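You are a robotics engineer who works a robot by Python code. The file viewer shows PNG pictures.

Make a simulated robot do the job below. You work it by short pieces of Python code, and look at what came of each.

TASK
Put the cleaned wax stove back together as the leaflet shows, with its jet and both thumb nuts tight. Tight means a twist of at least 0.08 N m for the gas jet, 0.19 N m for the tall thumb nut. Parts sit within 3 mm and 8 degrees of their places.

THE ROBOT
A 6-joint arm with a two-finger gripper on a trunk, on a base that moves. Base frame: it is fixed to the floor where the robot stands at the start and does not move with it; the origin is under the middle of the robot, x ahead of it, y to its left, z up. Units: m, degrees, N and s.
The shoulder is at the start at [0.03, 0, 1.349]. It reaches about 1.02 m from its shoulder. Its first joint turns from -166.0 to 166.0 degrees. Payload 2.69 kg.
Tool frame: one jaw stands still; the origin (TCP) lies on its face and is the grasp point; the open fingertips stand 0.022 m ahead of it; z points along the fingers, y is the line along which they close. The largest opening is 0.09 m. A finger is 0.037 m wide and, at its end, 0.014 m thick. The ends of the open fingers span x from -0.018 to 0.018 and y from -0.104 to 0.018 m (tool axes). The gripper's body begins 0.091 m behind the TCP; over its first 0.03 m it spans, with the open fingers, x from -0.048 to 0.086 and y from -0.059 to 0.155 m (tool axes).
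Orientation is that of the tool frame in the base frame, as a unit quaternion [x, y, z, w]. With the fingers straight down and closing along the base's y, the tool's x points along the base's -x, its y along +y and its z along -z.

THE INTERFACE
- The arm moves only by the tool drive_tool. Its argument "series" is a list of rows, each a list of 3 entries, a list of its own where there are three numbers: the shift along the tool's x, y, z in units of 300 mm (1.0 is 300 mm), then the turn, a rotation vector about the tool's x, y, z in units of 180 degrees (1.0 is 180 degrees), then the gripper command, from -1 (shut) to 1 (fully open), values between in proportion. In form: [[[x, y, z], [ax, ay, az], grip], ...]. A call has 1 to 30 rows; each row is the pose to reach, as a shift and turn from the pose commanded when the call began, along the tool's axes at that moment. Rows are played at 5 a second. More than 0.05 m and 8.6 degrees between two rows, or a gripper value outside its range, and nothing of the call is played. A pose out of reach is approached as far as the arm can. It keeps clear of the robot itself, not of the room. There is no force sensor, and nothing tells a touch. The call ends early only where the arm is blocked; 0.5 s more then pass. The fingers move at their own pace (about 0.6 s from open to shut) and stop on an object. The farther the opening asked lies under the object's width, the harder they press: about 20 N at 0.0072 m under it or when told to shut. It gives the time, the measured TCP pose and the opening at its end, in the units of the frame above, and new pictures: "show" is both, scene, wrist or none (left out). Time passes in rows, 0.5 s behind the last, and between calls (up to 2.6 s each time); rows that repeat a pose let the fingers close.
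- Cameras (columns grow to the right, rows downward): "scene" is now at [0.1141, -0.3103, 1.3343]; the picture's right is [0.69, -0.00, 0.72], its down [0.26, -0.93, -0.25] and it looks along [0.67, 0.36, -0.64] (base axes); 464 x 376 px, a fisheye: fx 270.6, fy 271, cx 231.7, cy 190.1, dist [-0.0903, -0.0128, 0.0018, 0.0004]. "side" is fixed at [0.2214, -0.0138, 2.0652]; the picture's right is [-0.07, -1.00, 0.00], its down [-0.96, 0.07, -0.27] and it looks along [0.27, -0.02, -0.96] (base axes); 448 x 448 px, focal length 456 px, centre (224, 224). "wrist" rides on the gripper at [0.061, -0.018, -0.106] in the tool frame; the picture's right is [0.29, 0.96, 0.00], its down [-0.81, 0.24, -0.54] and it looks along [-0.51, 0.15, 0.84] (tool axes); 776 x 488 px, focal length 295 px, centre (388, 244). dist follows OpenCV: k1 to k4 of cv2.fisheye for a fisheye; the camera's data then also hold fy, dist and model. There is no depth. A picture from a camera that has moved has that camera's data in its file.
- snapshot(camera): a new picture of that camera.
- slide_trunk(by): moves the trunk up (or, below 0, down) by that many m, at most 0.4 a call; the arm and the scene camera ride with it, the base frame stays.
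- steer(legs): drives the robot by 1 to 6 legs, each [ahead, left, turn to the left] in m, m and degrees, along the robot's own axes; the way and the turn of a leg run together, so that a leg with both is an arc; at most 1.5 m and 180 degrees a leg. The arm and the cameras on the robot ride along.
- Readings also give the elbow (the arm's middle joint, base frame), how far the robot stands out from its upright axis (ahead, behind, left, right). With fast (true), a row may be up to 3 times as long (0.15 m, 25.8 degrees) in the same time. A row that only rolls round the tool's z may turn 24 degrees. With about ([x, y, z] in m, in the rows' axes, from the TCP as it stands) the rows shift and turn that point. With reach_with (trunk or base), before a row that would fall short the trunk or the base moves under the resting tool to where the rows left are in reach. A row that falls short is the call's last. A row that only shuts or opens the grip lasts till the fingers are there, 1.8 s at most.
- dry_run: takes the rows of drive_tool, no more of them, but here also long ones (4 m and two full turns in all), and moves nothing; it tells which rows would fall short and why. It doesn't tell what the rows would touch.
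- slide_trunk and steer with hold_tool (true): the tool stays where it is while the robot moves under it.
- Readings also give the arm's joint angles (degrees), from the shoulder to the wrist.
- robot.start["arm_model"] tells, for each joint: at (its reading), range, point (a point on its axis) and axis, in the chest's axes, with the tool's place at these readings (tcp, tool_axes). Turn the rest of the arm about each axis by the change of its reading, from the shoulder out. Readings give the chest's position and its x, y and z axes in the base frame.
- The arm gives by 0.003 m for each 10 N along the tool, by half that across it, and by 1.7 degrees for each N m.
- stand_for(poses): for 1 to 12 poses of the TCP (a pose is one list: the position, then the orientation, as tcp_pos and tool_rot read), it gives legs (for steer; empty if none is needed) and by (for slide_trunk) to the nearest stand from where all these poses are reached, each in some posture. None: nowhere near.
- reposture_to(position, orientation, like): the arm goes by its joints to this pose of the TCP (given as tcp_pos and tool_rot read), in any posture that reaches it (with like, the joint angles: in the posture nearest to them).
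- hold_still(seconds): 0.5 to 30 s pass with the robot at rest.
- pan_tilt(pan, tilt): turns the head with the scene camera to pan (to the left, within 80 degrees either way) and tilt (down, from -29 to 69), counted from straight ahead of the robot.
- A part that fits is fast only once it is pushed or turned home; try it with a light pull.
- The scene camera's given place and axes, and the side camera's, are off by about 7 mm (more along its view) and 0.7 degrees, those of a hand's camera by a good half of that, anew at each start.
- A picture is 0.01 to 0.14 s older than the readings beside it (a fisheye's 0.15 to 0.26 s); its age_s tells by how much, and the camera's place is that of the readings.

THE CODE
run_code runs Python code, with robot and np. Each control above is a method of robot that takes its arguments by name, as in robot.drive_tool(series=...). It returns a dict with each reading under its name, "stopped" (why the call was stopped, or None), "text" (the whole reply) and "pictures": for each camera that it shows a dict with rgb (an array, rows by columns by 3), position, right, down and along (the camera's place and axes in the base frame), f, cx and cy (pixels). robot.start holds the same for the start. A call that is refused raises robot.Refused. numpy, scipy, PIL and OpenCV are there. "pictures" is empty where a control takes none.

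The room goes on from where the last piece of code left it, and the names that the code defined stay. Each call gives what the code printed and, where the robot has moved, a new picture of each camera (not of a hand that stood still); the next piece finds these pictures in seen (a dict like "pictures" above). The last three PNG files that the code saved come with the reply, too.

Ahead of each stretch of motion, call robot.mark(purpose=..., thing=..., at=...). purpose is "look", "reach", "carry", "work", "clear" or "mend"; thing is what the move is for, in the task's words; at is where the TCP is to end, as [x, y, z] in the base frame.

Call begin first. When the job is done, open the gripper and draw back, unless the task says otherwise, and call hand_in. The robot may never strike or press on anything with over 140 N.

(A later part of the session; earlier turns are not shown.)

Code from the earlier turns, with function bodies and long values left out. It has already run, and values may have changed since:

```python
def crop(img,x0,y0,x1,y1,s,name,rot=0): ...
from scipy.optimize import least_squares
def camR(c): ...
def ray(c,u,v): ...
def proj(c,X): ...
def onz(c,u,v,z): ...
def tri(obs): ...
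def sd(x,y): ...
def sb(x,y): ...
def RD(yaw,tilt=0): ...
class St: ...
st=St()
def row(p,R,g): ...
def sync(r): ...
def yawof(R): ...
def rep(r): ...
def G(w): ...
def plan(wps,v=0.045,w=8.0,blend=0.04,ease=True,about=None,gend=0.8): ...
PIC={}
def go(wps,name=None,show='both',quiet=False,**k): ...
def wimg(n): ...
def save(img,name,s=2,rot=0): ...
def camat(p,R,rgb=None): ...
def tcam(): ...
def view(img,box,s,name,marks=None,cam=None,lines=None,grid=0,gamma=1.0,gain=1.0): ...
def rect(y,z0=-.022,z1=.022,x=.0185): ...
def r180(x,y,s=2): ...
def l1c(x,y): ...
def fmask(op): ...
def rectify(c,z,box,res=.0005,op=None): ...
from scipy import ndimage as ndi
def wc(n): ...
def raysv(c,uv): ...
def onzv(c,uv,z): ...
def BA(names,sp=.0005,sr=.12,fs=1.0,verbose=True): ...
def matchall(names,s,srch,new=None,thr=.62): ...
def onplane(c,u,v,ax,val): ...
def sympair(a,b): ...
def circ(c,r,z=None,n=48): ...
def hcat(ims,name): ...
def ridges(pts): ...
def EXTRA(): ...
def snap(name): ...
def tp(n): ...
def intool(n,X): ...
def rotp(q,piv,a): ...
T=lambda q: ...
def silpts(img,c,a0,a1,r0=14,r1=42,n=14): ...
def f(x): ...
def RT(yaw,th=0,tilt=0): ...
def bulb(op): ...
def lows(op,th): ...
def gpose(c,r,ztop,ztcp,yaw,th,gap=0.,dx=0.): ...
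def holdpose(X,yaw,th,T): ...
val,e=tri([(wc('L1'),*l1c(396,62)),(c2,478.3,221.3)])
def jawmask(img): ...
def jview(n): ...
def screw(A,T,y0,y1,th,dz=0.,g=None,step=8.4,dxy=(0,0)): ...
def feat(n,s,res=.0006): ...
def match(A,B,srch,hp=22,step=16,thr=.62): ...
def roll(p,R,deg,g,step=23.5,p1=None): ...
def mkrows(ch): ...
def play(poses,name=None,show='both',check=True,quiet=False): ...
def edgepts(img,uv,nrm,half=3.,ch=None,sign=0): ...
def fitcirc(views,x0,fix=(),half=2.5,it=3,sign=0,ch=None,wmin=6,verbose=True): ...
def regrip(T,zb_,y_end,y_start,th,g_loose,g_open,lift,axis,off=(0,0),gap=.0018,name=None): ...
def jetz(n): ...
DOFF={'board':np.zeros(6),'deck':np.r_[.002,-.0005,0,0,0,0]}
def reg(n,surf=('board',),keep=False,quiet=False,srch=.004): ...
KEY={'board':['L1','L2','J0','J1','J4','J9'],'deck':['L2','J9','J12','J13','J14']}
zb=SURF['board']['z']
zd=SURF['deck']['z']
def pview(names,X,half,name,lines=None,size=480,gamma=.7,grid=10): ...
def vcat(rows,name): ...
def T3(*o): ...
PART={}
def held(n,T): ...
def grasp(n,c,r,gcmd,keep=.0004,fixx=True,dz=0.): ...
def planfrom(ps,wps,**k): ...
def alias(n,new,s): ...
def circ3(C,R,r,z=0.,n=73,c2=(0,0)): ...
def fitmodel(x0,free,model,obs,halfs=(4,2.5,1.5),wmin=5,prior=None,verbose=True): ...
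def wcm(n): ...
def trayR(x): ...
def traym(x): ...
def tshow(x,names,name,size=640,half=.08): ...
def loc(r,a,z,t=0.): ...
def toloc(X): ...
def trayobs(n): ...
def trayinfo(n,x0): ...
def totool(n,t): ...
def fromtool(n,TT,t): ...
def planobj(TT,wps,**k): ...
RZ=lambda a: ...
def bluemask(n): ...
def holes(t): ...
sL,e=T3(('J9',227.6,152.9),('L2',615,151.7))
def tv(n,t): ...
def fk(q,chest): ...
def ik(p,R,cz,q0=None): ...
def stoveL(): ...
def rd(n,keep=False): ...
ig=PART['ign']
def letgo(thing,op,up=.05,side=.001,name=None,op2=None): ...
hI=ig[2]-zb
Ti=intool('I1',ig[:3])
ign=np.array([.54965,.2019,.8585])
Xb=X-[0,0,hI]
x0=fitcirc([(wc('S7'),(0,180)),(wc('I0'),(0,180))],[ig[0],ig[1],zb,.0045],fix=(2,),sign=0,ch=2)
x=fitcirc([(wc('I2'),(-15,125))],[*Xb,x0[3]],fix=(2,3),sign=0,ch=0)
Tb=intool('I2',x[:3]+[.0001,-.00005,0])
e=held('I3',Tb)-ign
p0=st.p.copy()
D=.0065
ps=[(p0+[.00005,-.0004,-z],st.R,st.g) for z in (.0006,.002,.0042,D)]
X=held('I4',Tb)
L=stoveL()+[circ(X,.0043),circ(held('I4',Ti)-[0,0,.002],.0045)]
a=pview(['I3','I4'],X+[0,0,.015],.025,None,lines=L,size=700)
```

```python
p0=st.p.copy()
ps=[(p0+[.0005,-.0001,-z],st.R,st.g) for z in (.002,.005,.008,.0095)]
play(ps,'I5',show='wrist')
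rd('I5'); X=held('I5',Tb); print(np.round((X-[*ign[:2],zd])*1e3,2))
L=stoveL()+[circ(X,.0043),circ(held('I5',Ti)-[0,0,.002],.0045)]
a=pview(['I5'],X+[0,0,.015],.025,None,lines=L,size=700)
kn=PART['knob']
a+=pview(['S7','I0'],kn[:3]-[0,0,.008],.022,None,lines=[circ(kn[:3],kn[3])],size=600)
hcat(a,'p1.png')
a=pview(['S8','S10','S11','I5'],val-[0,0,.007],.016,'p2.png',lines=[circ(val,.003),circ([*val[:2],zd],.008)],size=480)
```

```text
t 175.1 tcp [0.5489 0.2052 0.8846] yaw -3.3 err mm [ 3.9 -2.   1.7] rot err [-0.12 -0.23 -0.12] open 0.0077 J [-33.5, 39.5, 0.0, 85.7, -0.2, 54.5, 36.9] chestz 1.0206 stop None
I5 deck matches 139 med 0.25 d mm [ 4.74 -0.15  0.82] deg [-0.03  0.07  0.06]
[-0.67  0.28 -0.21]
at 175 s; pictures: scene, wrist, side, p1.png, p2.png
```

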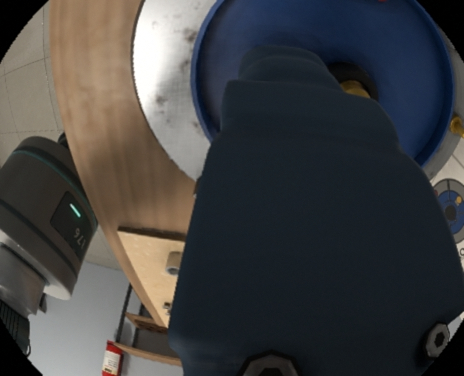

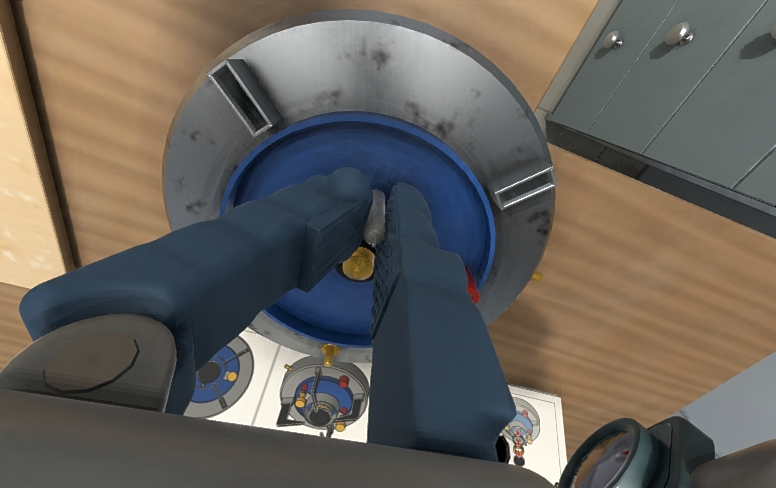

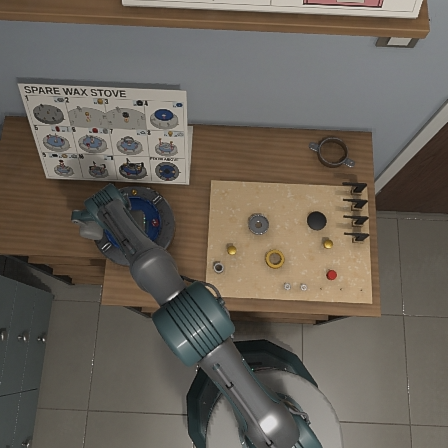

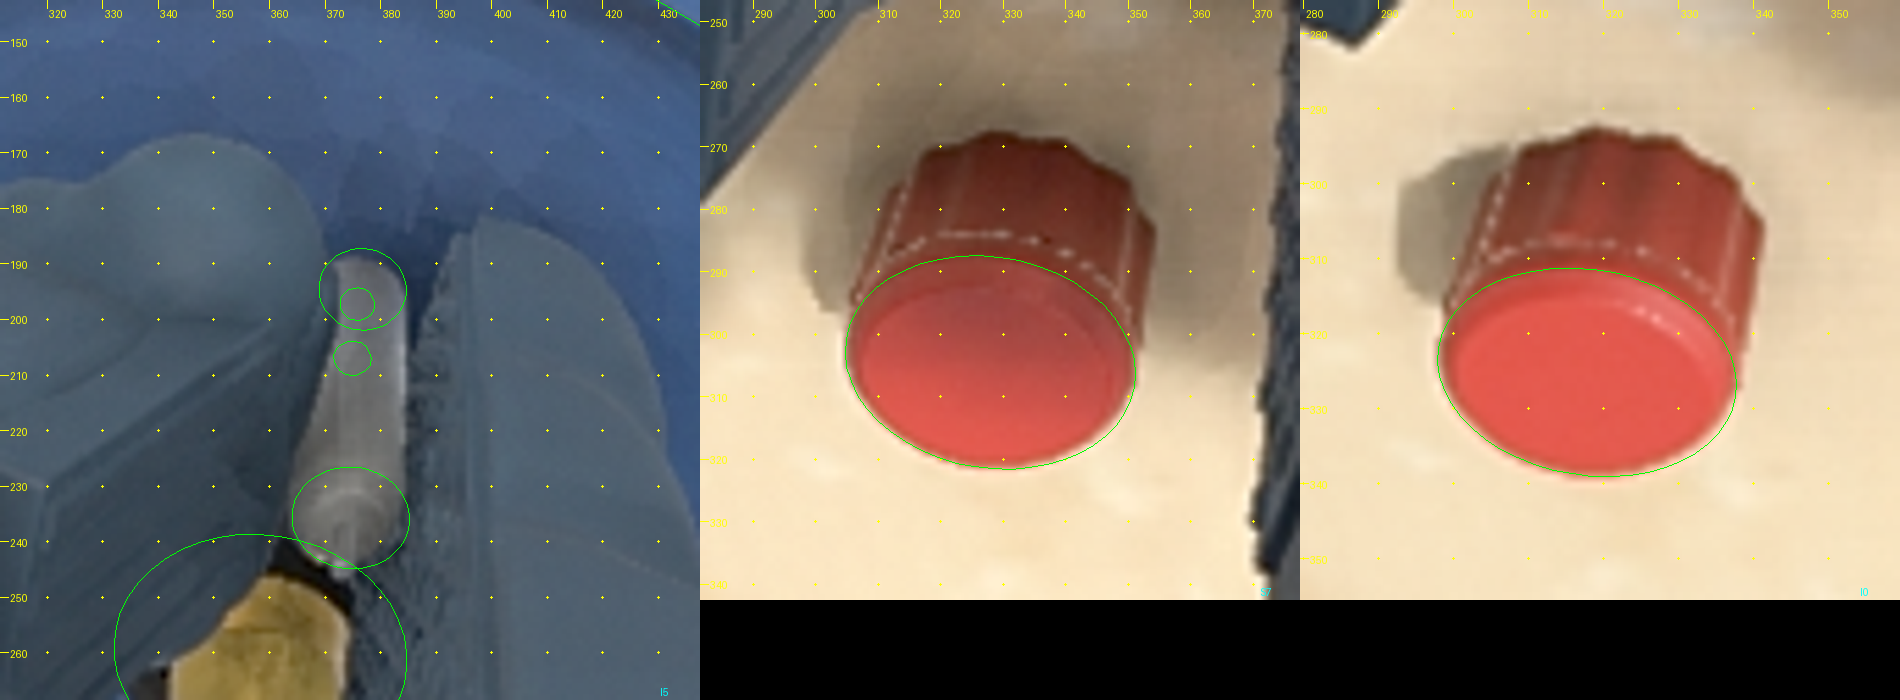

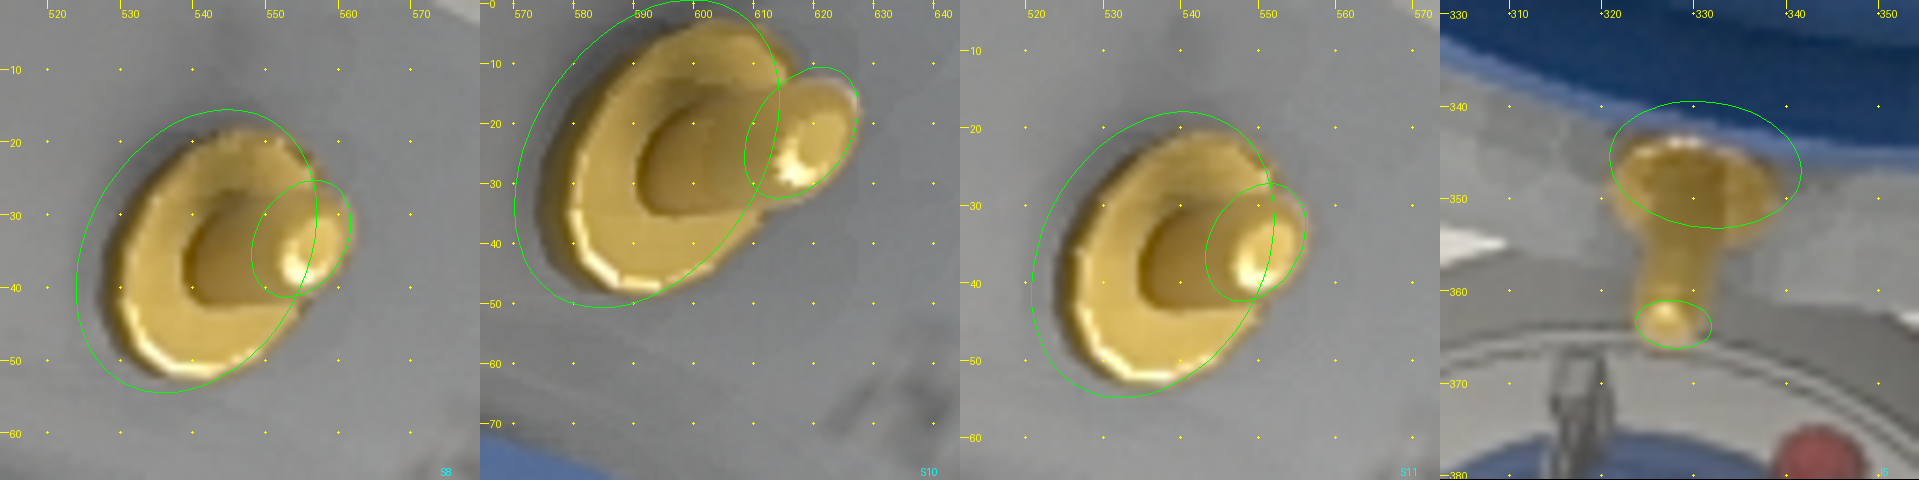

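```python
letgo('white igniter',.014,up=.05,side=.0012,name='I6',op2=.02)
yaw=-3.2
DOFF['board']=np.array([.001,-.001,-.0005,0,0,0])
pg=np.array([kn[0],kn[1],zb+.022+.002])+RD(yaw).apply([-.004,.014+.003,0])-DOFF['board'][:3]
Rg=RT(yaw)
robot.mark(purpose='reach',thing='red knob',at=[float(a) for a in pg])
go([(pg+[0,0,.09],Rg,G(.036)),(pg+[0,0,.022],Rg,None,.03),(pg,Rg,None,.012)],'K0',blend=[.04,.005])
reg('K0',('board',)); rd('I6')
a=pview(['K0'],kn[:3],.03,None,lines=[circ(kn[:3],kn[3]),circ([kn[0],kn[1],zb],.014)],size=700)
X=np.array([*ign[:2],zd+hI]); a+=pview(['I6'],X-[0,0,.02],.025,None,lines=[circ(X-[0,0,.002],.0045),circ(X-[0,0,hI],.0043)],size=700)
hcat(a,'p1.png'); print(np.round(intool('K0',kn[:3])*1e3,2))
```

```text
t 181.5 tcp [ 0.4145 -0.3228  0.8344] yaw -3.3 err mm [ 3.3 -1.3 -0.1] rot err [ 0.11 -0.12 -0.12] open 0.0354 J [25.9, 23.6, 0.0, 125.6, 0.2, 30.5, -22.8] chestz 1.0187 stop None
K0 board matches 846 med 0.21 d mm [ 3.45 -1.27  0.15] deg [ 0.13 -0.09  0.24]
I6 deck matches 150 med 0.18 d mm [5.42 0.62 0.87] deg [-0.02  0.1   0.05]
[  6.54 -16.85   7.28]
at 182 s; pictures: scene, wrist, side, p1.png
```

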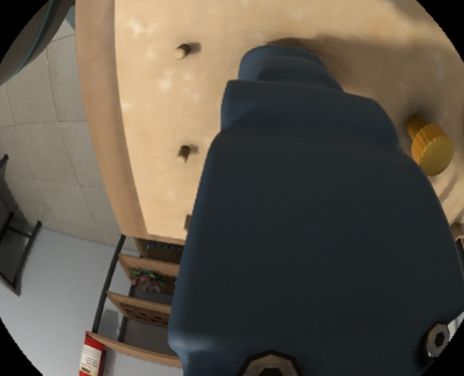

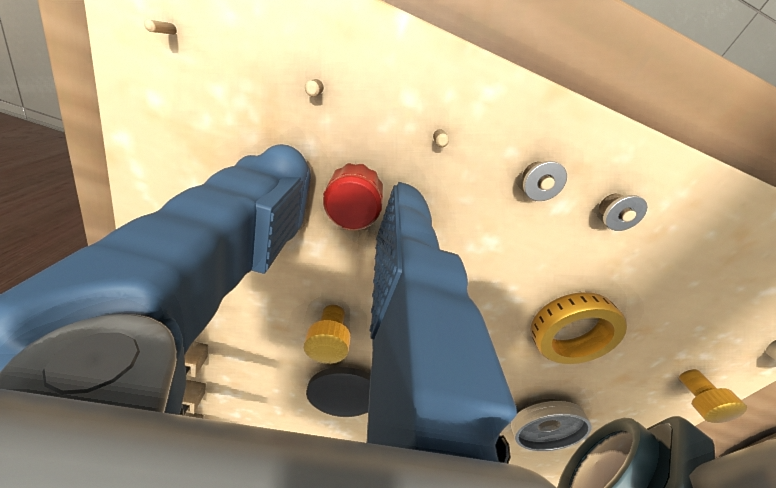

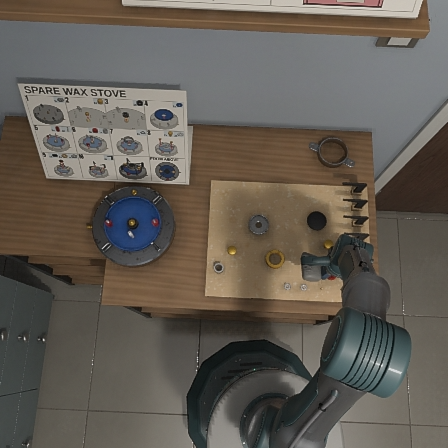

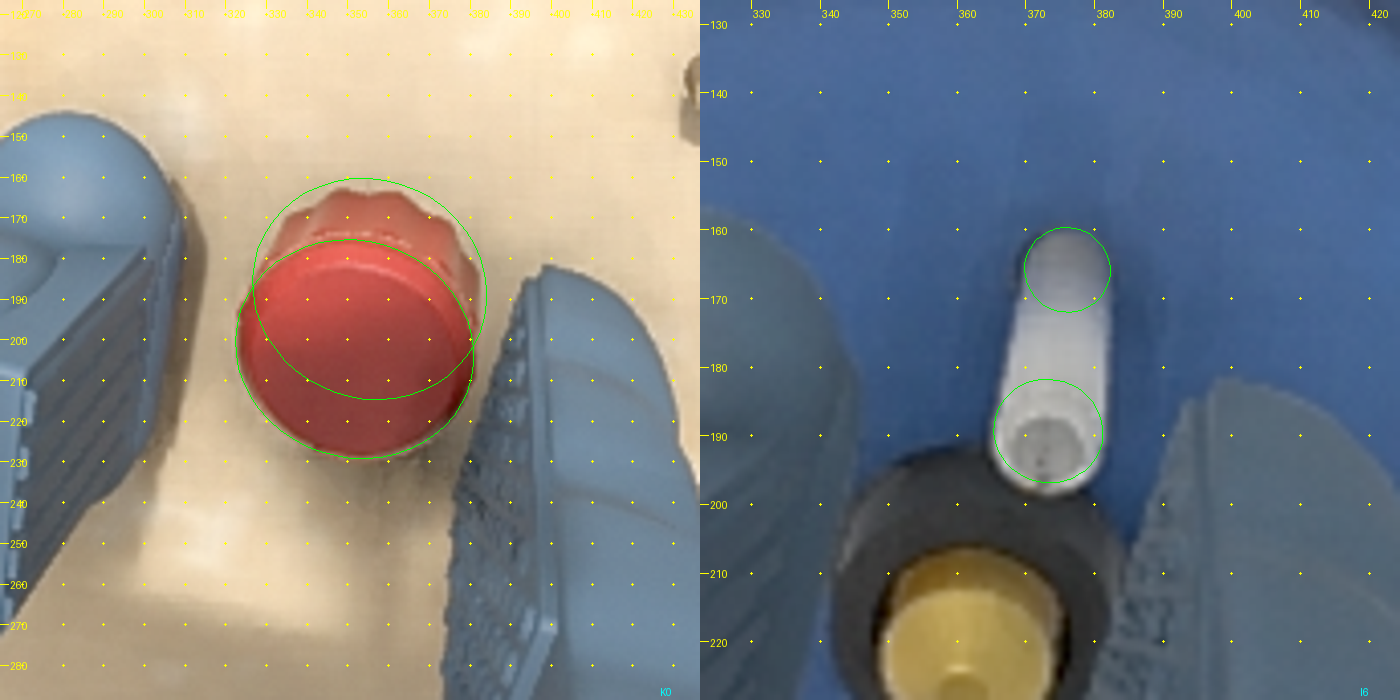

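```python
KEY['board'].append('K0')
fl=fitcirc([(wc('S8'),(90,300)),(wc('S10'),(90,300)),(wc('S11'),(90,300)),(wc('I5'),(0,180)),(wc('I6'),(0,180))],[val[0],val[1],zd+.0025,.0068],sign=0,ch=0,half=2.0)
pview(['S8','S10','I5','I6'],val-[0,0,.007],.016,'p2.png',lines=[circ([*fl[:2],val[2]-.001],.003),circ(fl[:3],fl[3]),circ(fl[:3],.003)],size=480)
xk=fitcirc([(wc('K0'),(180,360)),(wc('S7'),(180,360)),(wc('I0'),(180,360))],kn,sign=0,ch=1)
```

```text
circle [679.5  194.52 847.18   6.83] n 198 med 0.21
circle [ 407.51 -339.05  827.07   12.58] n 111 med 0.28
at 182 s; pictures: p2.png
```

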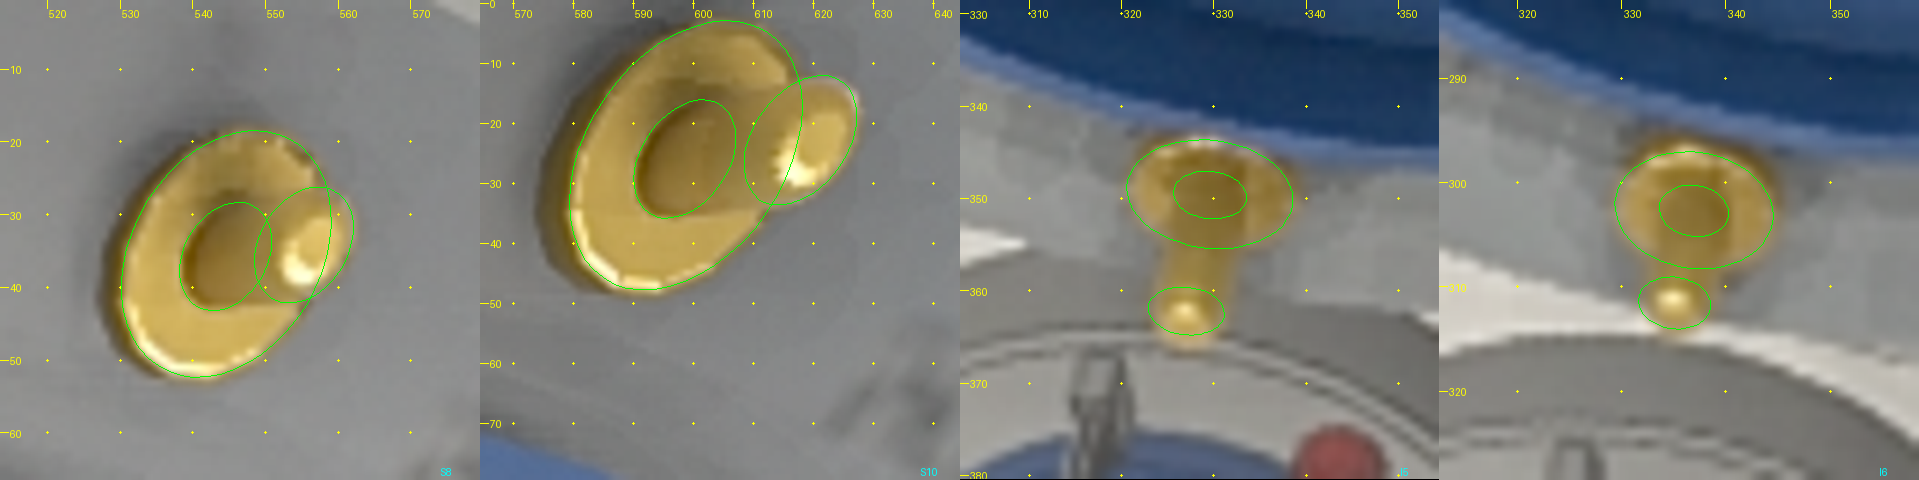

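```python
val=np.array([.6796,.1947,.859]); kn=np.array([.40735,-.3392,.8274,.0128]); hK=kn[2]-zb
T=intool('K0',kn[:3]); sh=RD(-3.2).apply([T[0]-.0045,-(-T[1]-.0133-.0003),0])+[0,0,-.001]
p=st.p+sh; Tk=T-st.R.inv().apply(sh); Tk[1]=-.0131; print(np.round(Tk*1e3,2))
robot.mark(purpose='reach',thing='red knob',at=[float(a) for a in p])
r=play([(p,st.R,G(.033))]+[(p,st.R,G(.019))]*3,None,show=None)
assert .022<r['opening']<.029
DOFF['deck']=np.array([.0055,-.0005,.0008,0,0,0])
tgt=np.array([val[0],val[1],val[2]+.0035+hK])-DOFF['deck'][:3]
Rp=RT(-3.2); pp=tgt-Rp.apply(Tk)
robot.mark(purpose='carry',thing='red knob',at=[float(a) for a in pp-[0,0,.0155]])
p0=st.p.copy()
go([(p0+[0,0,.085],None,None,.03),(pp+[-.005,-.035,.04],Rp,None),(pp,Rp,None,.02)],'K1',blend=[.035,.025])
rd('K1'); X=held('K1',Tk)
x=fitcirc([(wc('K1'),(180,360))],[*X,kn[3]],fix=(2,),sign=0,ch=0); print(np.round((x[:3]-X)*1e3,2), np.round((x[:3]-[0,0,hK]-val)*1e3,2))
L=stoveL()+[circ(x[:3],x[3]),circ(x[:3]-[0,0,hK],.0135),circ([*val[:2],.847],.0068)]
a=pview(['K1'],X-[0,0,.015],.03,None,lines=L,size=700)+pview(['K1'],[.64,.2,.85],.08,None,lines=L,size=700,grid=0)
hcat(a,'p1.png')
```

```text
[  4.5  -13.1    6.24]
t 182.8 tcp [ 0.4114 -0.3263  0.8338] yaw -3.2 err mm [ 2.3 -1.7  0.3] rot err [ 0.12  0.11 -0.01] open 0.0256 J [26.4, 23.7, 0.0, 125.7, 0.2, 30.4, -23.3] chestz 1.0188 stop None
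t 187.1 tcp [0.6827 0.2072 0.8859] yaw -3.2 err mm [ 3.4 -0.8  0.6] rot err [ 0.    0.11 -0.01] open 0.0256 J [-27.8, 57.9, 0.0, 49.5, 0.0, 72.3, 31.1] chestz 1.0212 stop None
K1 NO MATCHES
circle [679.52 193.88 879.86  12.63] n 37 med 0.29
[-0.08 -0.82  0.  ] [-0.08 -0.82  3.5 ]
at 187 s; pictures: scene, wrist, side, p1.png
```

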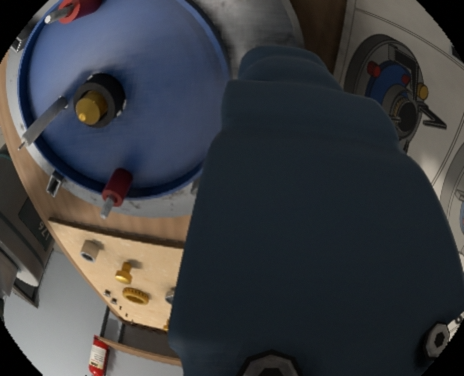

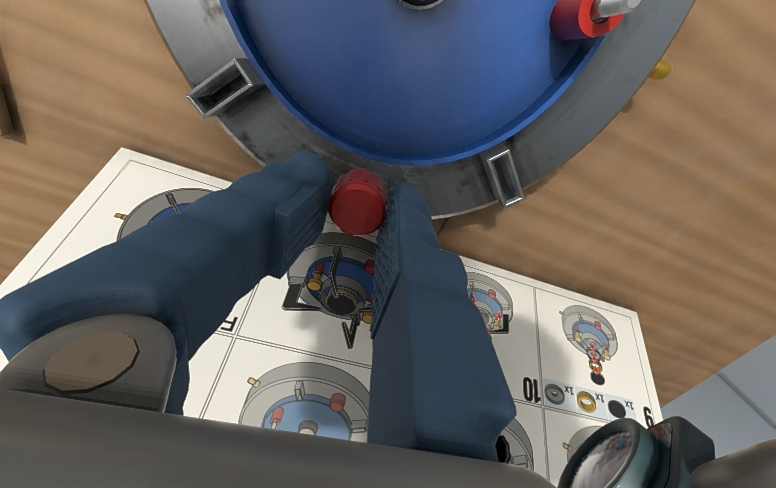

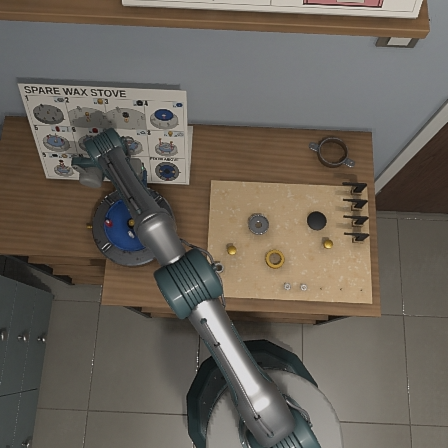

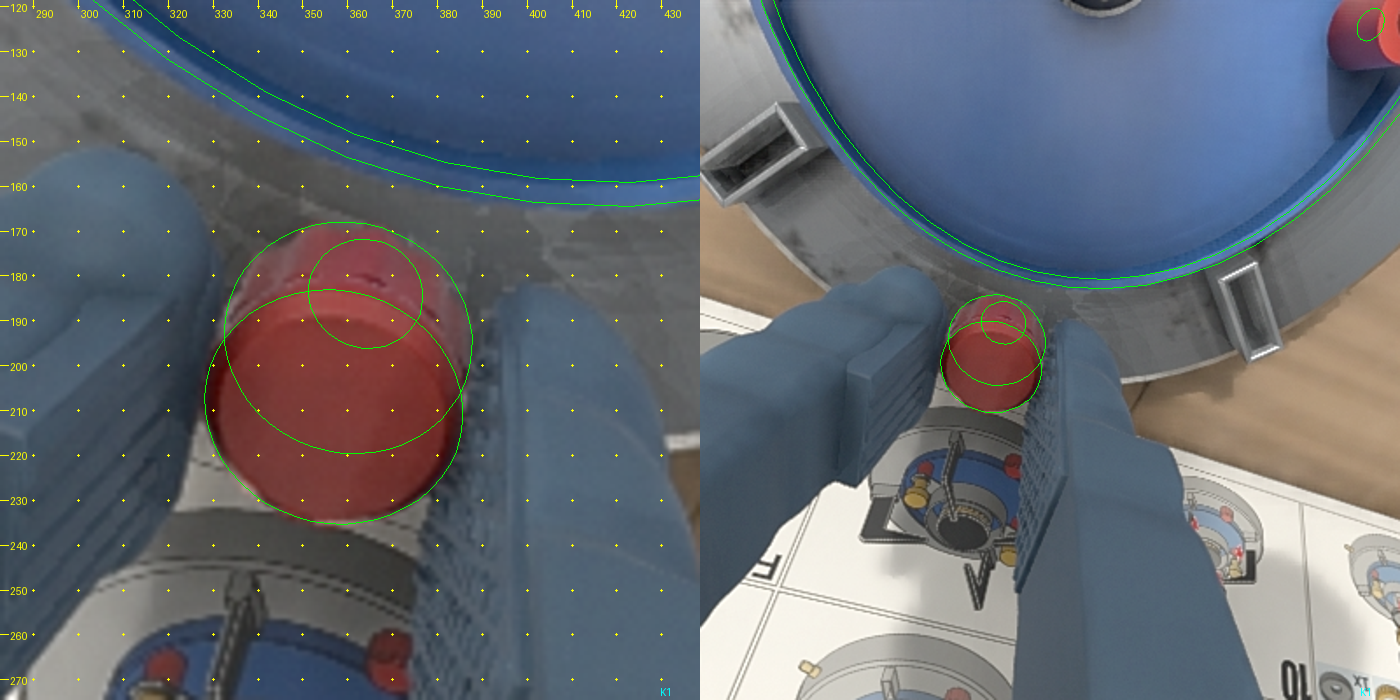

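```python
def rect(C,a,r0,r1,w,z,n=10):
    ca,sa=np.cos(a),np.sin(a); P=[(r0,-w),(r1,-w),(r1,w),(r0,w),(r0,-w)]; o=[]
    for (p,q),m in zip(zip(P[:-1],P[1:]),(n,4,n,4)):
        for t in np.linspace(0.12,.88,m): o.append(np.array(p)*(1-t)+np.array(q)*t)
    o.append(o[0]); o=np.array(o)
    return np.c_[C[0]+ca*o[:,0]-sa*o[:,1],C[1]+sa*o[:,0]+ca*o[:,1],np.full(len(o),z)]
def smodel(x):
    M={'ro':circ([x[0],x[1],x[2]],x[3],n=121),'ri':circ([x[0],x[1],x[2]],x[4],n=121)}
    for k in range(4):
        M['s%d'%k]=rect(x[5:7],x[7]*10+np.radians(45+90*k),x[8],x[9],x[10],x[11])
    return M
xs=np.array([.5851,.2001,zd+.0117,.0772,.0746,.5851,.2001,np.radians(-3.23)/10,.0806,.1082,.0053,zd+.0162])
names=['S3','S6','S8','S11','I2','I6','S10']
for n in names: pass
ims=[]
for n in ['S3','S8']:
    ims.append(view(wimg(n),(280,0,720,360),2,None,cam=wc(n),lines=list(smodel(xs).values()),gamma=.8))
hcat(ims,'p1.png')
```

```text
at 187 s; pictures: p1.png
```

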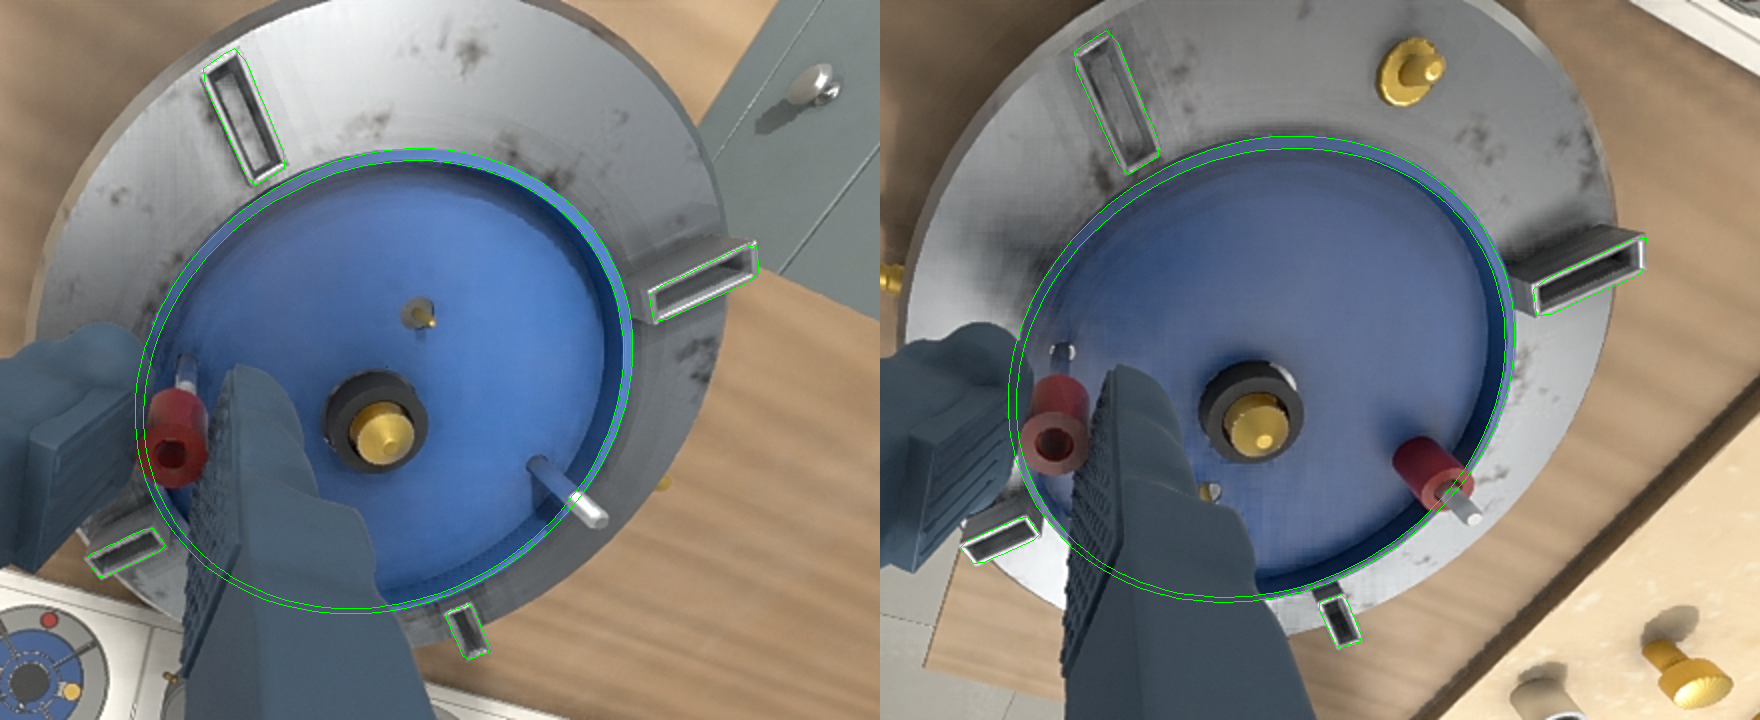

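```python
def segs(x):
    "points, outward normals (horizontal), and kind; silhouette use only where the normal points away from the camera"
    P=[];N=[];K=[]
    a=np.linspace(0,2*np.pi,144,endpoint=False); n=np.c_[np.cos(a),np.sin(a),0*a]
    P+=[np.r_[x[0],x[1],x[2]]+n*x[3],np.r_[x[0],x[1],x[2]]+n*x[4]]; N+=[n,-n]; K+=[np.zeros(144),np.ones(144)]
    for k in range(4):
        an=x[7]*10+np.radians(45+90*k); e=np.array([np.cos(an),np.sin(an),0]); t=np.array([-e[1],e[0],0]); C=np.r_[x[5],x[6],x[11]]
        for s in (-1,1):
            rr=np.linspace(x[8]+.003,x[9]-.003,10); P.append(C+rr[:,None]*e+s*x[10]*t); N.append(np.tile(s*t,(10,1))); K.append(np.full(10,2))
        for r_,s in ((x[8],-1),(x[9],1)):
            ww=np.linspace(-.003,.003,5); P.append(C+r_*e+ww[:,None]*t); N.append(np.tile(s*e,(5,1))); K.append(np.full(5,2))
    return np.vstack(P),np.vstack(N),np.concatenate(K)
def seledges(c,x,half,extra=None,wmin=5):
    P,N,K=segs(x); uv=proj(c,P); V=P-c['position']; V/=np.linalg.norm(V,axis=1,keepdims=True)
    away=(V*N).sum(1)
    ok=(uv[:,0]>4)&(uv[:,0]<771)&(uv[:,1]>4)&(uv[:,1]<483)&((away>.02)|((K==1)&(away<-.1))|((K==2)&(away>-.03)))&(V@c['along']>.3)
    ui=np.clip(uv,0,[775,487]).astype(int); ok&=c['fm'][ui[:,1],ui[:,0]]==0
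    if extra is not None: ok&=extra[ui[:,1],ui[:,0]]==0
    i=np.where(ok)[0]; tg=proj(c,P[i]+np.cross([0,0,1],N[i])*.0005)-uv[i]; n=np.c_[tg[:,1],-tg[:,0]]; n/=np.linalg.norm(n,axis=1,keepdims=True)
    p,w=edgepts(c['rgb'],uv[i],n,half); g=w>wmin
    return i[g],p[g],n[g]
def rob(r_,s): return np.sign(r_)*np.sqrt(np.log1p((r_/s)**2))*s
for half in (2.,1.3):
    E=[(wcm(n),)+seledges(wcm(n),xs,half) for n in names]
    def f(x):
        P=segs(x)[0]; return np.concatenate([rob(((proj(c,P[i])-p)*n).sum(1),.3) for c,i,p,n in E])
    o=least_squares(f,xs,x_scale=.001); xs=o.x
print(np.round(xs*1e3,2),np.degrees(xs[7]*10),len(o.fun),np.median(abs(o.fun)))
def regE(n,d0=None,halfs=(3.5,2,1.3),extra=None,quiet=False):
    d0=DOFF['deck'].copy() if d0 is None else np.array(d0,float); PIC[n]['d']=d0.copy(); P=segs(xs)[0]
    for half in halfs:
        i,p,nn=seledges(wcm(n),xs,half,extra)
        def f(d):
            PIC[n]['d']=d; return np.r_[rob(((proj(wc(n),P[i])-p)*nn).sum(1),.25*half)/.4*min(1,np.sqrt(60/len(i))),(d-d0)/([.002]*3+[np.radians(.15)]*3)]
        o=least_squares(f,PIC[n]['d'],x_scale=.001); PIC[n]['d']=o.x
    er=((proj(wc(n),P[i])-p)*nn).sum(1)
    if not quiet: print(n,'edges',len(i),'med %.2f'%np.median(abs(er)),'d mm',np.round(o.x[:3]*1e3,2),'deg',np.round(np.degrees(o.x[3:]),2))
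for n in ['S3','S8','I2','I5']:
    PIC['tmp']=dict(PIC[n]); d=PIC[n]['d'].copy(); print(n,np.round(d[:3]*1e3,2)); regE('tmp',np.r_[d[:3]+[.0007,-.0007,0],0,0,0])
regE('K1')
X=held('K1',Tk)
x=fitcirc([(wc('K1'),(180,360))],[*X,.0126],fix=(2,3),sign=0,ch=0); print(np.round((x[:3]-X)*1e3,2), np.round((x[:3]-[0,0,hK]-val)*1e3,2))
view(wimg('K1'),(150,0,650,260),3,'p1.png',cam=wc('K1'),lines=list(smodel(xs).values())+[circ(x[:3],x[3]),circ(x[:3]-[0,0,hK],.0133),circ([*sL[:2],zd+.002],.008)],gamma=.8)
```

```text
[585.17 199.88 856.16  77.22  74.6  585.02 200.03  -5.74  80.52 108.23   5.13 858.76] -3.291545080169561 1584 0.1845987506841249
S3 [4.53 0.3  1.05]
tmp edges 234 med 0.12 d mm [4.99 0.32 1.05] deg [0.04 0.08 0.1 ]
S8 [ 4.31 -1.6   0.43]
tmp edges 243 med 0.16 d mm [ 4.03 -1.48  0.96] deg [-0.01 -0.06  0.05]
I2 [ 5.95 -1.05  0.71]
tmp edges 166 med 0.17 d mm [ 5.87 -0.98  0.92] deg [-0.05 -0.03  0.27]
I5 [ 4.74 -0.15  0.82]
tmp edges 169 med 0.14 d mm [ 4.64 -0.17  1.12] deg [-0.04 -0.03  0.25]
K1 edges 151 med 0.13 d mm [4.78 0.69 1.26] deg [-0.02 -0.03 -0.37]
circle [678.77 195.11 880.32  12.6 ] n 37 med 0.28
[-0.03 -0.82  0.  ] [-0.83  0.41  3.96]
at 187 s; pictures: p1.png
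```

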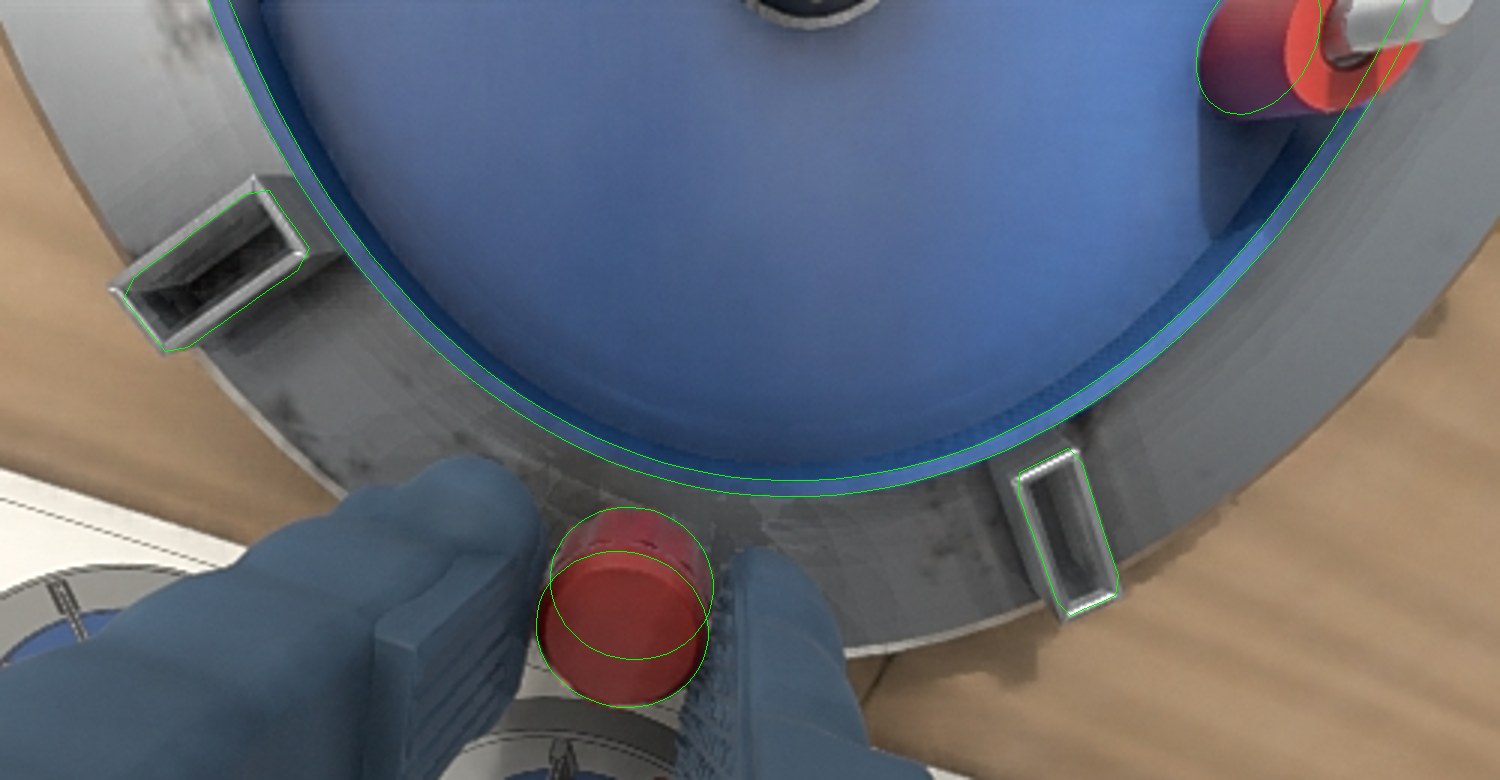

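```python
xs2=xs.copy(); xs2[8:]=[.0806,.1082,.0053,zd+.0162]
def sview(n,x,k,half=.02,size=450):
    M=smodel(x); return pview([n],M['s%d'%k][:-1].mean(0),half,None,lines=[M['s%d'%k],M['ro'],M['ri']],size=size,grid=0)[0]
PIC['K1']['d'][3:]=[0,0,0]
vcat([[sview('K1',xs2,3),sview('K1',xs2,0),sview('S10',xs2,3),sview('S10',xs2,0)],[sview('S5',xs2,2),sview('S5',xs2,1),sview('I5',xs2,2),sview('I5',xs2,1)]],'p1.png')
```

```text
at 187 s; pictures: p1.png
```

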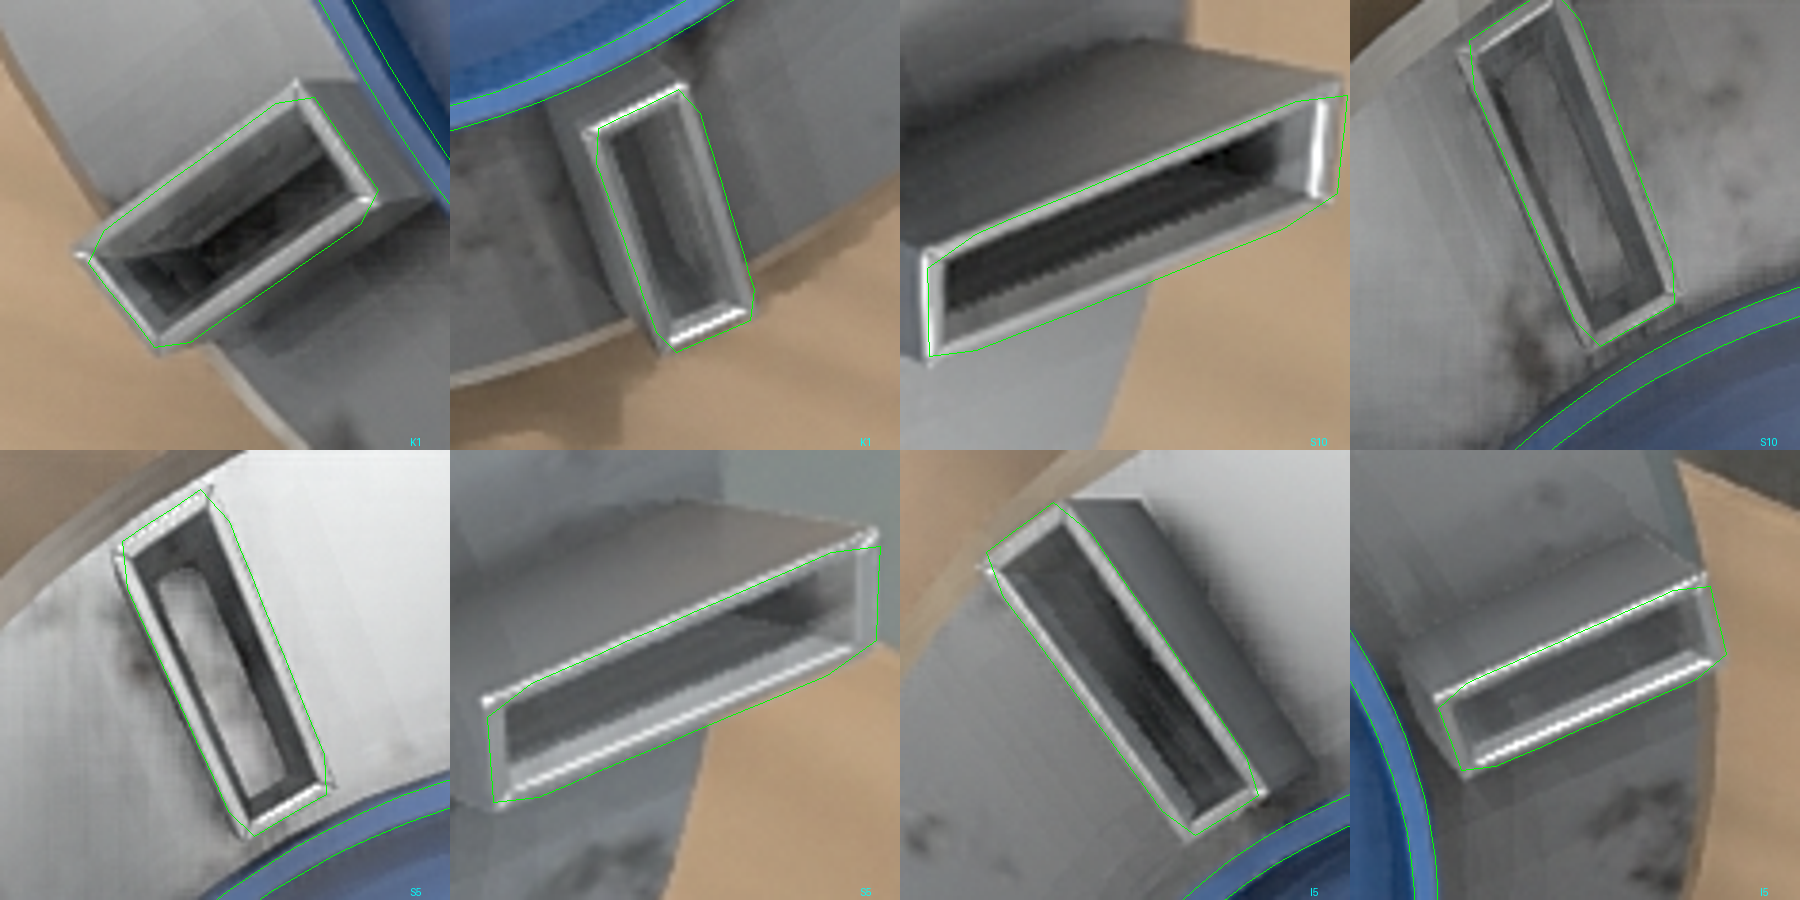

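```python
def ridgepts(img,uv,nrm,half):
    f=img.astype(np.float32).mean(2); t=np.arange(-half-3,half+3.01,.1); out=[];W=[]
    for p,n in zip(uv,nrm):
        pr=ndi.map_coordinates(f,[p[1]+t*n[1],p[0]+t*n[0]],order=1,mode='nearest')
        g=-ndi.gaussian_filter1d(pr,10,order=2,mode='nearest')[30:-30]*100
        k=g.argmax(); out.append(p+t[30+k]*n); W.append(g[k] if 0<k<len(g)-1 else 0)
    return np.array(out),np.array(W)
def seledges(c,x,half,extra=None,wmin=5):
    P,N,K=segs(x); uv=proj(c,P); V=P-c['position']; V/=np.linalg.norm(V,axis=1,keepdims=True)
    away=(V*N).sum(1)
    ok=(uv[:,0]>4)&(uv[:,0]<771)&(uv[:,1]>4)&(uv[:,1]<483)&((away>.02)|((K==1)&(away<-.1))|((K==2)&(away>-.35)))&(V@c['along']>.3)
    ui=np.clip(uv,0,[775,487]).astype(int); ok&=c['fm'][ui[:,1],ui[:,0]]==0
    if extra is not None: ok&=extra[ui[:,1],ui[:,0]]==0
    i=np.where(ok)[0]; tg=proj(c,P[i]+np.cross([0,0,1],N[i])*.0005)-uv[i]; n=np.c_[tg[:,1],-tg[:,0]]; n/=np.linalg.norm(n,axis=1,keepdims=True)
    p,w=edgepts(c['rgb'],uv[i],n,half); k=K[i]==2
    if k.any(): p[k],w[k]=ridgepts(c['rgb'],uv[i][k],n[k],half)
    g=w>wmin
    return i[g],p[g],n[g]
xs[8:]=[.0814,.1073,.0046,.859]
for half in (2.5,1.5):
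    E=[(wcm(n),)+seledges(wcm(n),xs,half) for n in names]
    o=least_squares(f:=lambda x:np.concatenate([rob(((proj(c,segs(x)[0][i])-p)*n).sum(1),.3) for c,i,p,n in E]),xs,x_scale=.001); xs=o.x
print(np.round(xs*1e3,2),np.degrees(xs[7]*10),len(o.fun),np.median(abs(o.fun)))
for n in ['S3','S8','I2','I5']:
    PIC['tmp']=dict(PIC[n]); d=PIC[n]['d'].copy(); print(n,np.round(d[:3]*1e3,2)); regE('tmp',np.r_[d[:3]+[.0007,-.0007,0],0,0,0])
regE('K1',[.005,0,.001,0,0,0])
X=held('K1',Tk)
x=fitcirc([(wc('K1'),(180,360))],[*X,.0126],fix=(2,3),sign=0,ch=0); print(np.round((x[:3]-X)*1e3,2), np.round((x[:3]-[0,0,hK]-val)*1e3,2))
view(wimg('K1'),(150,0,650,260),3,'p1.png',cam=wc('K1'),lines=list(smodel(xs).values())+[circ(x[:3],x[3]),circ(x[:3]-[0,0,hK],.0133),circ([*sL[:2],zd+.002],.008)],gamma=.8)
```

```text
[585.17 199.87 856.16  77.22  74.6  584.87 200.01  -5.49  81.23 107.33   4.55 859.93] -3.143496656488998 1635 0.1817382833491789
S3 [4.53 0.3  1.05]
tmp edges 255 med 0.11 d mm [4.81 0.24 0.83] deg [ 0.13  0.08 -0.07]
S8 [ 4.31 -1.6   0.43]
tmp edges 244 med 0.13 d mm [ 3.81 -1.35  0.58] deg [-0.16 -0.13  0.19]
I2 [ 5.95 -1.05  0.71]
tmp edges 181 med 0.11 d mm [ 5.85 -0.9   0.94] deg [-0.04 -0.03  0.12]
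I5 [ 4.74 -0.15  0.82]
tmp edges 175 med 0.10 d mm [ 4.61 -0.07  1.1 ] deg [-0.06 -0.04  0.11]
K1 edges 171 med 0.19 d mm [4.83 1.63 0.94] deg [-0.02  0.02  0.12]
circle [678.92 196.   880.01  12.6 ] n 37 med 0.25
[-0.03 -0.82  0.  ] [-0.68  1.3   3.65]
at 187 s; pictures: p1.png
```

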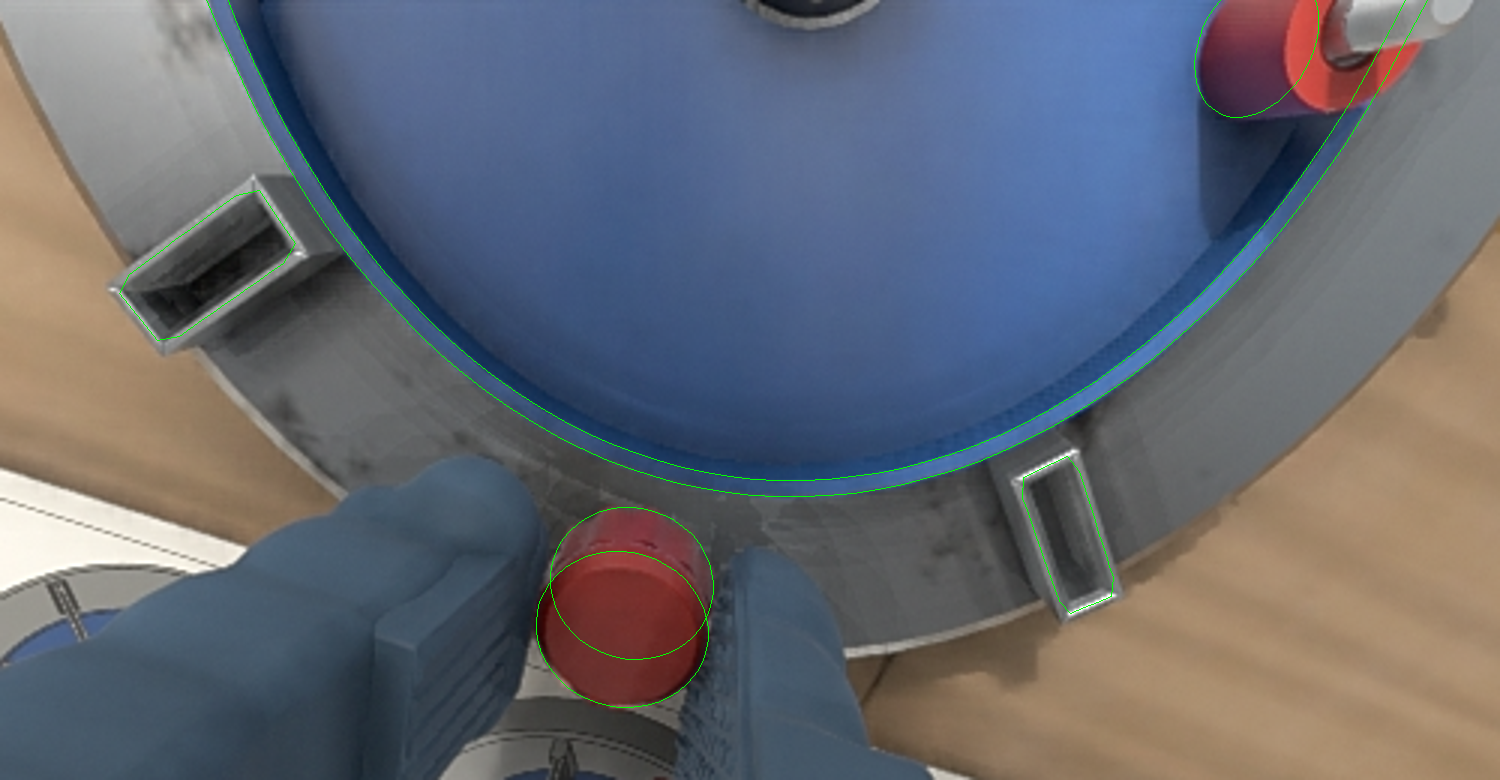

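```python
Tk=intool('K1',x[:3]); Tkb=intool('K1',x[:3]-[0,0,hK]); DOFF['deck']=PIC['K1']['d'].copy()
p0=st.p.copy()
play([(p0+[.0004,-.0006,-.001],st.R,st.g),(p0+[.0006,-.0009,-.0024],st.R,st.g)],'K2',show='wrist')
regE('K2'); e=held('K2',Tkb)-val; print(np.round(e*1e3,2))
if np.hypot(*e[:2])<.0006:
    p0=st.p.copy(); D=.0065
    ps=[(p0+[-.6*e[0],-.6*e[1],-z],st.R,st.g) for z in (.001,.003,.005,D)]
    play(ps,'K3',show='wrist')
    regE('K3'); X=held('K3',Tk); print(np.round((held('K3',Tkb)-val)*1e3,2))
    view(wimg('K3'),(150,0,650,260),3,'p1.png',cam=wc('K3'),lines=list(smodel(xs).values())+[circ(X,.0126),circ(X-[0,0,hK],.0133)],gamma=.8)
```

```text
t 188.1 tcp [0.6841 0.2068 0.8848] yaw -3.2 err mm [ 4.2 -0.3  1.9] rot err [ 0.    0.11 -0.01] open 0.0256 J [-27.7, 58.2, 0.0, 49.4, 0.0, 72.1, 31.0] chestz 1.0211 stop None
K2 edges 171 med 0.11 d mm [5.25 2.07 0.35] deg [-0.03  0.04  0.15]
[0.35 0.83 0.66]
at 188 s; pictures: scene, wrist, side
```

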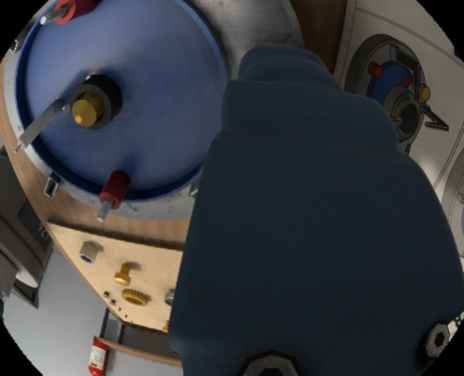

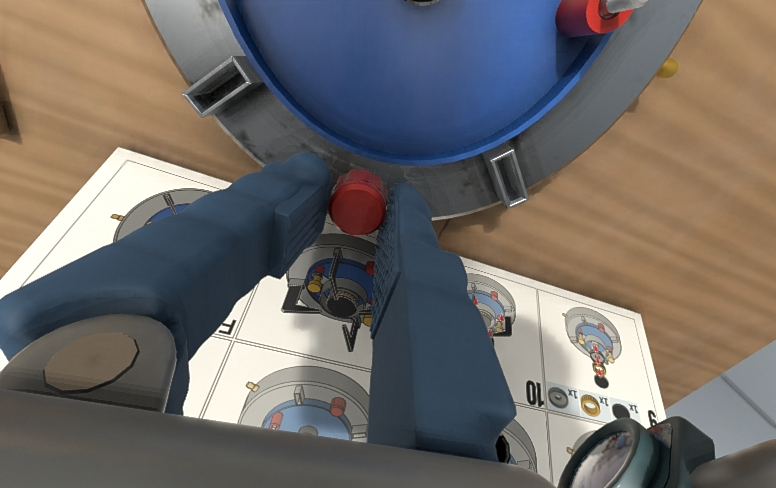

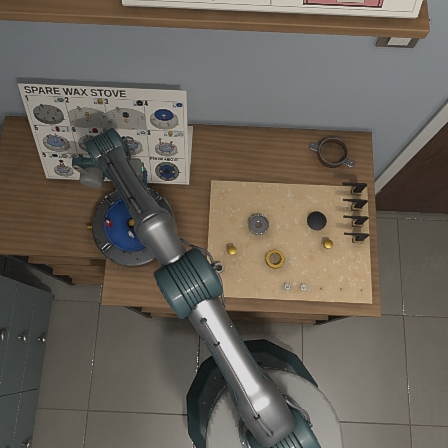

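```python
p0=st.p.copy(); D=.006
ps=[(p0+[-.0002,-.0007,-z],st.R,st.g) for z in (.0004,.002,.004,D)]
play(ps,'K3',show='wrist')
regE('K3'); X=held('K3',Tk); print(np.round((held('K3',Tkb)-val)*1e3,2))
x=fitcirc([(wc('K3'),(180,360))],[*X,.0126],fix=(2,3),sign=0,ch=0); print(np.round((x[:3]-X)*1e3,2))
view(wimg('K3'),(150,0,650,260),3,'p1.png',cam=wc('K3'),lines=list(smodel(xs).values())+[circ(X,.0126),circ(X-[0,0,hK],.0133)],gamma=.8)
```

```text
t 189.7 tcp [0.6845 0.206  0.8772] yaw -3.2 err mm [ 4.8 -0.4  0.3] rot err [ 0.12  0.11 -0.01] open 0.0256 J [-27.6, 58.3, 0.0, 50.2, 0.1, 71.2, 30.9] chestz 1.0211 stop None
K3 edges 170 med 0.13 d mm [ 5.1   2.03 -0.7 ] deg [-0.02  0.02  0.17]
[ 0.01  0.09 -6.4 ]
circle [679.41 194.67 869.96  12.6 ] n 37 med 0.25
[-0.2  -0.12  0.  ]
at 190 s; pictures: scene, wrist, side, p1.png
```

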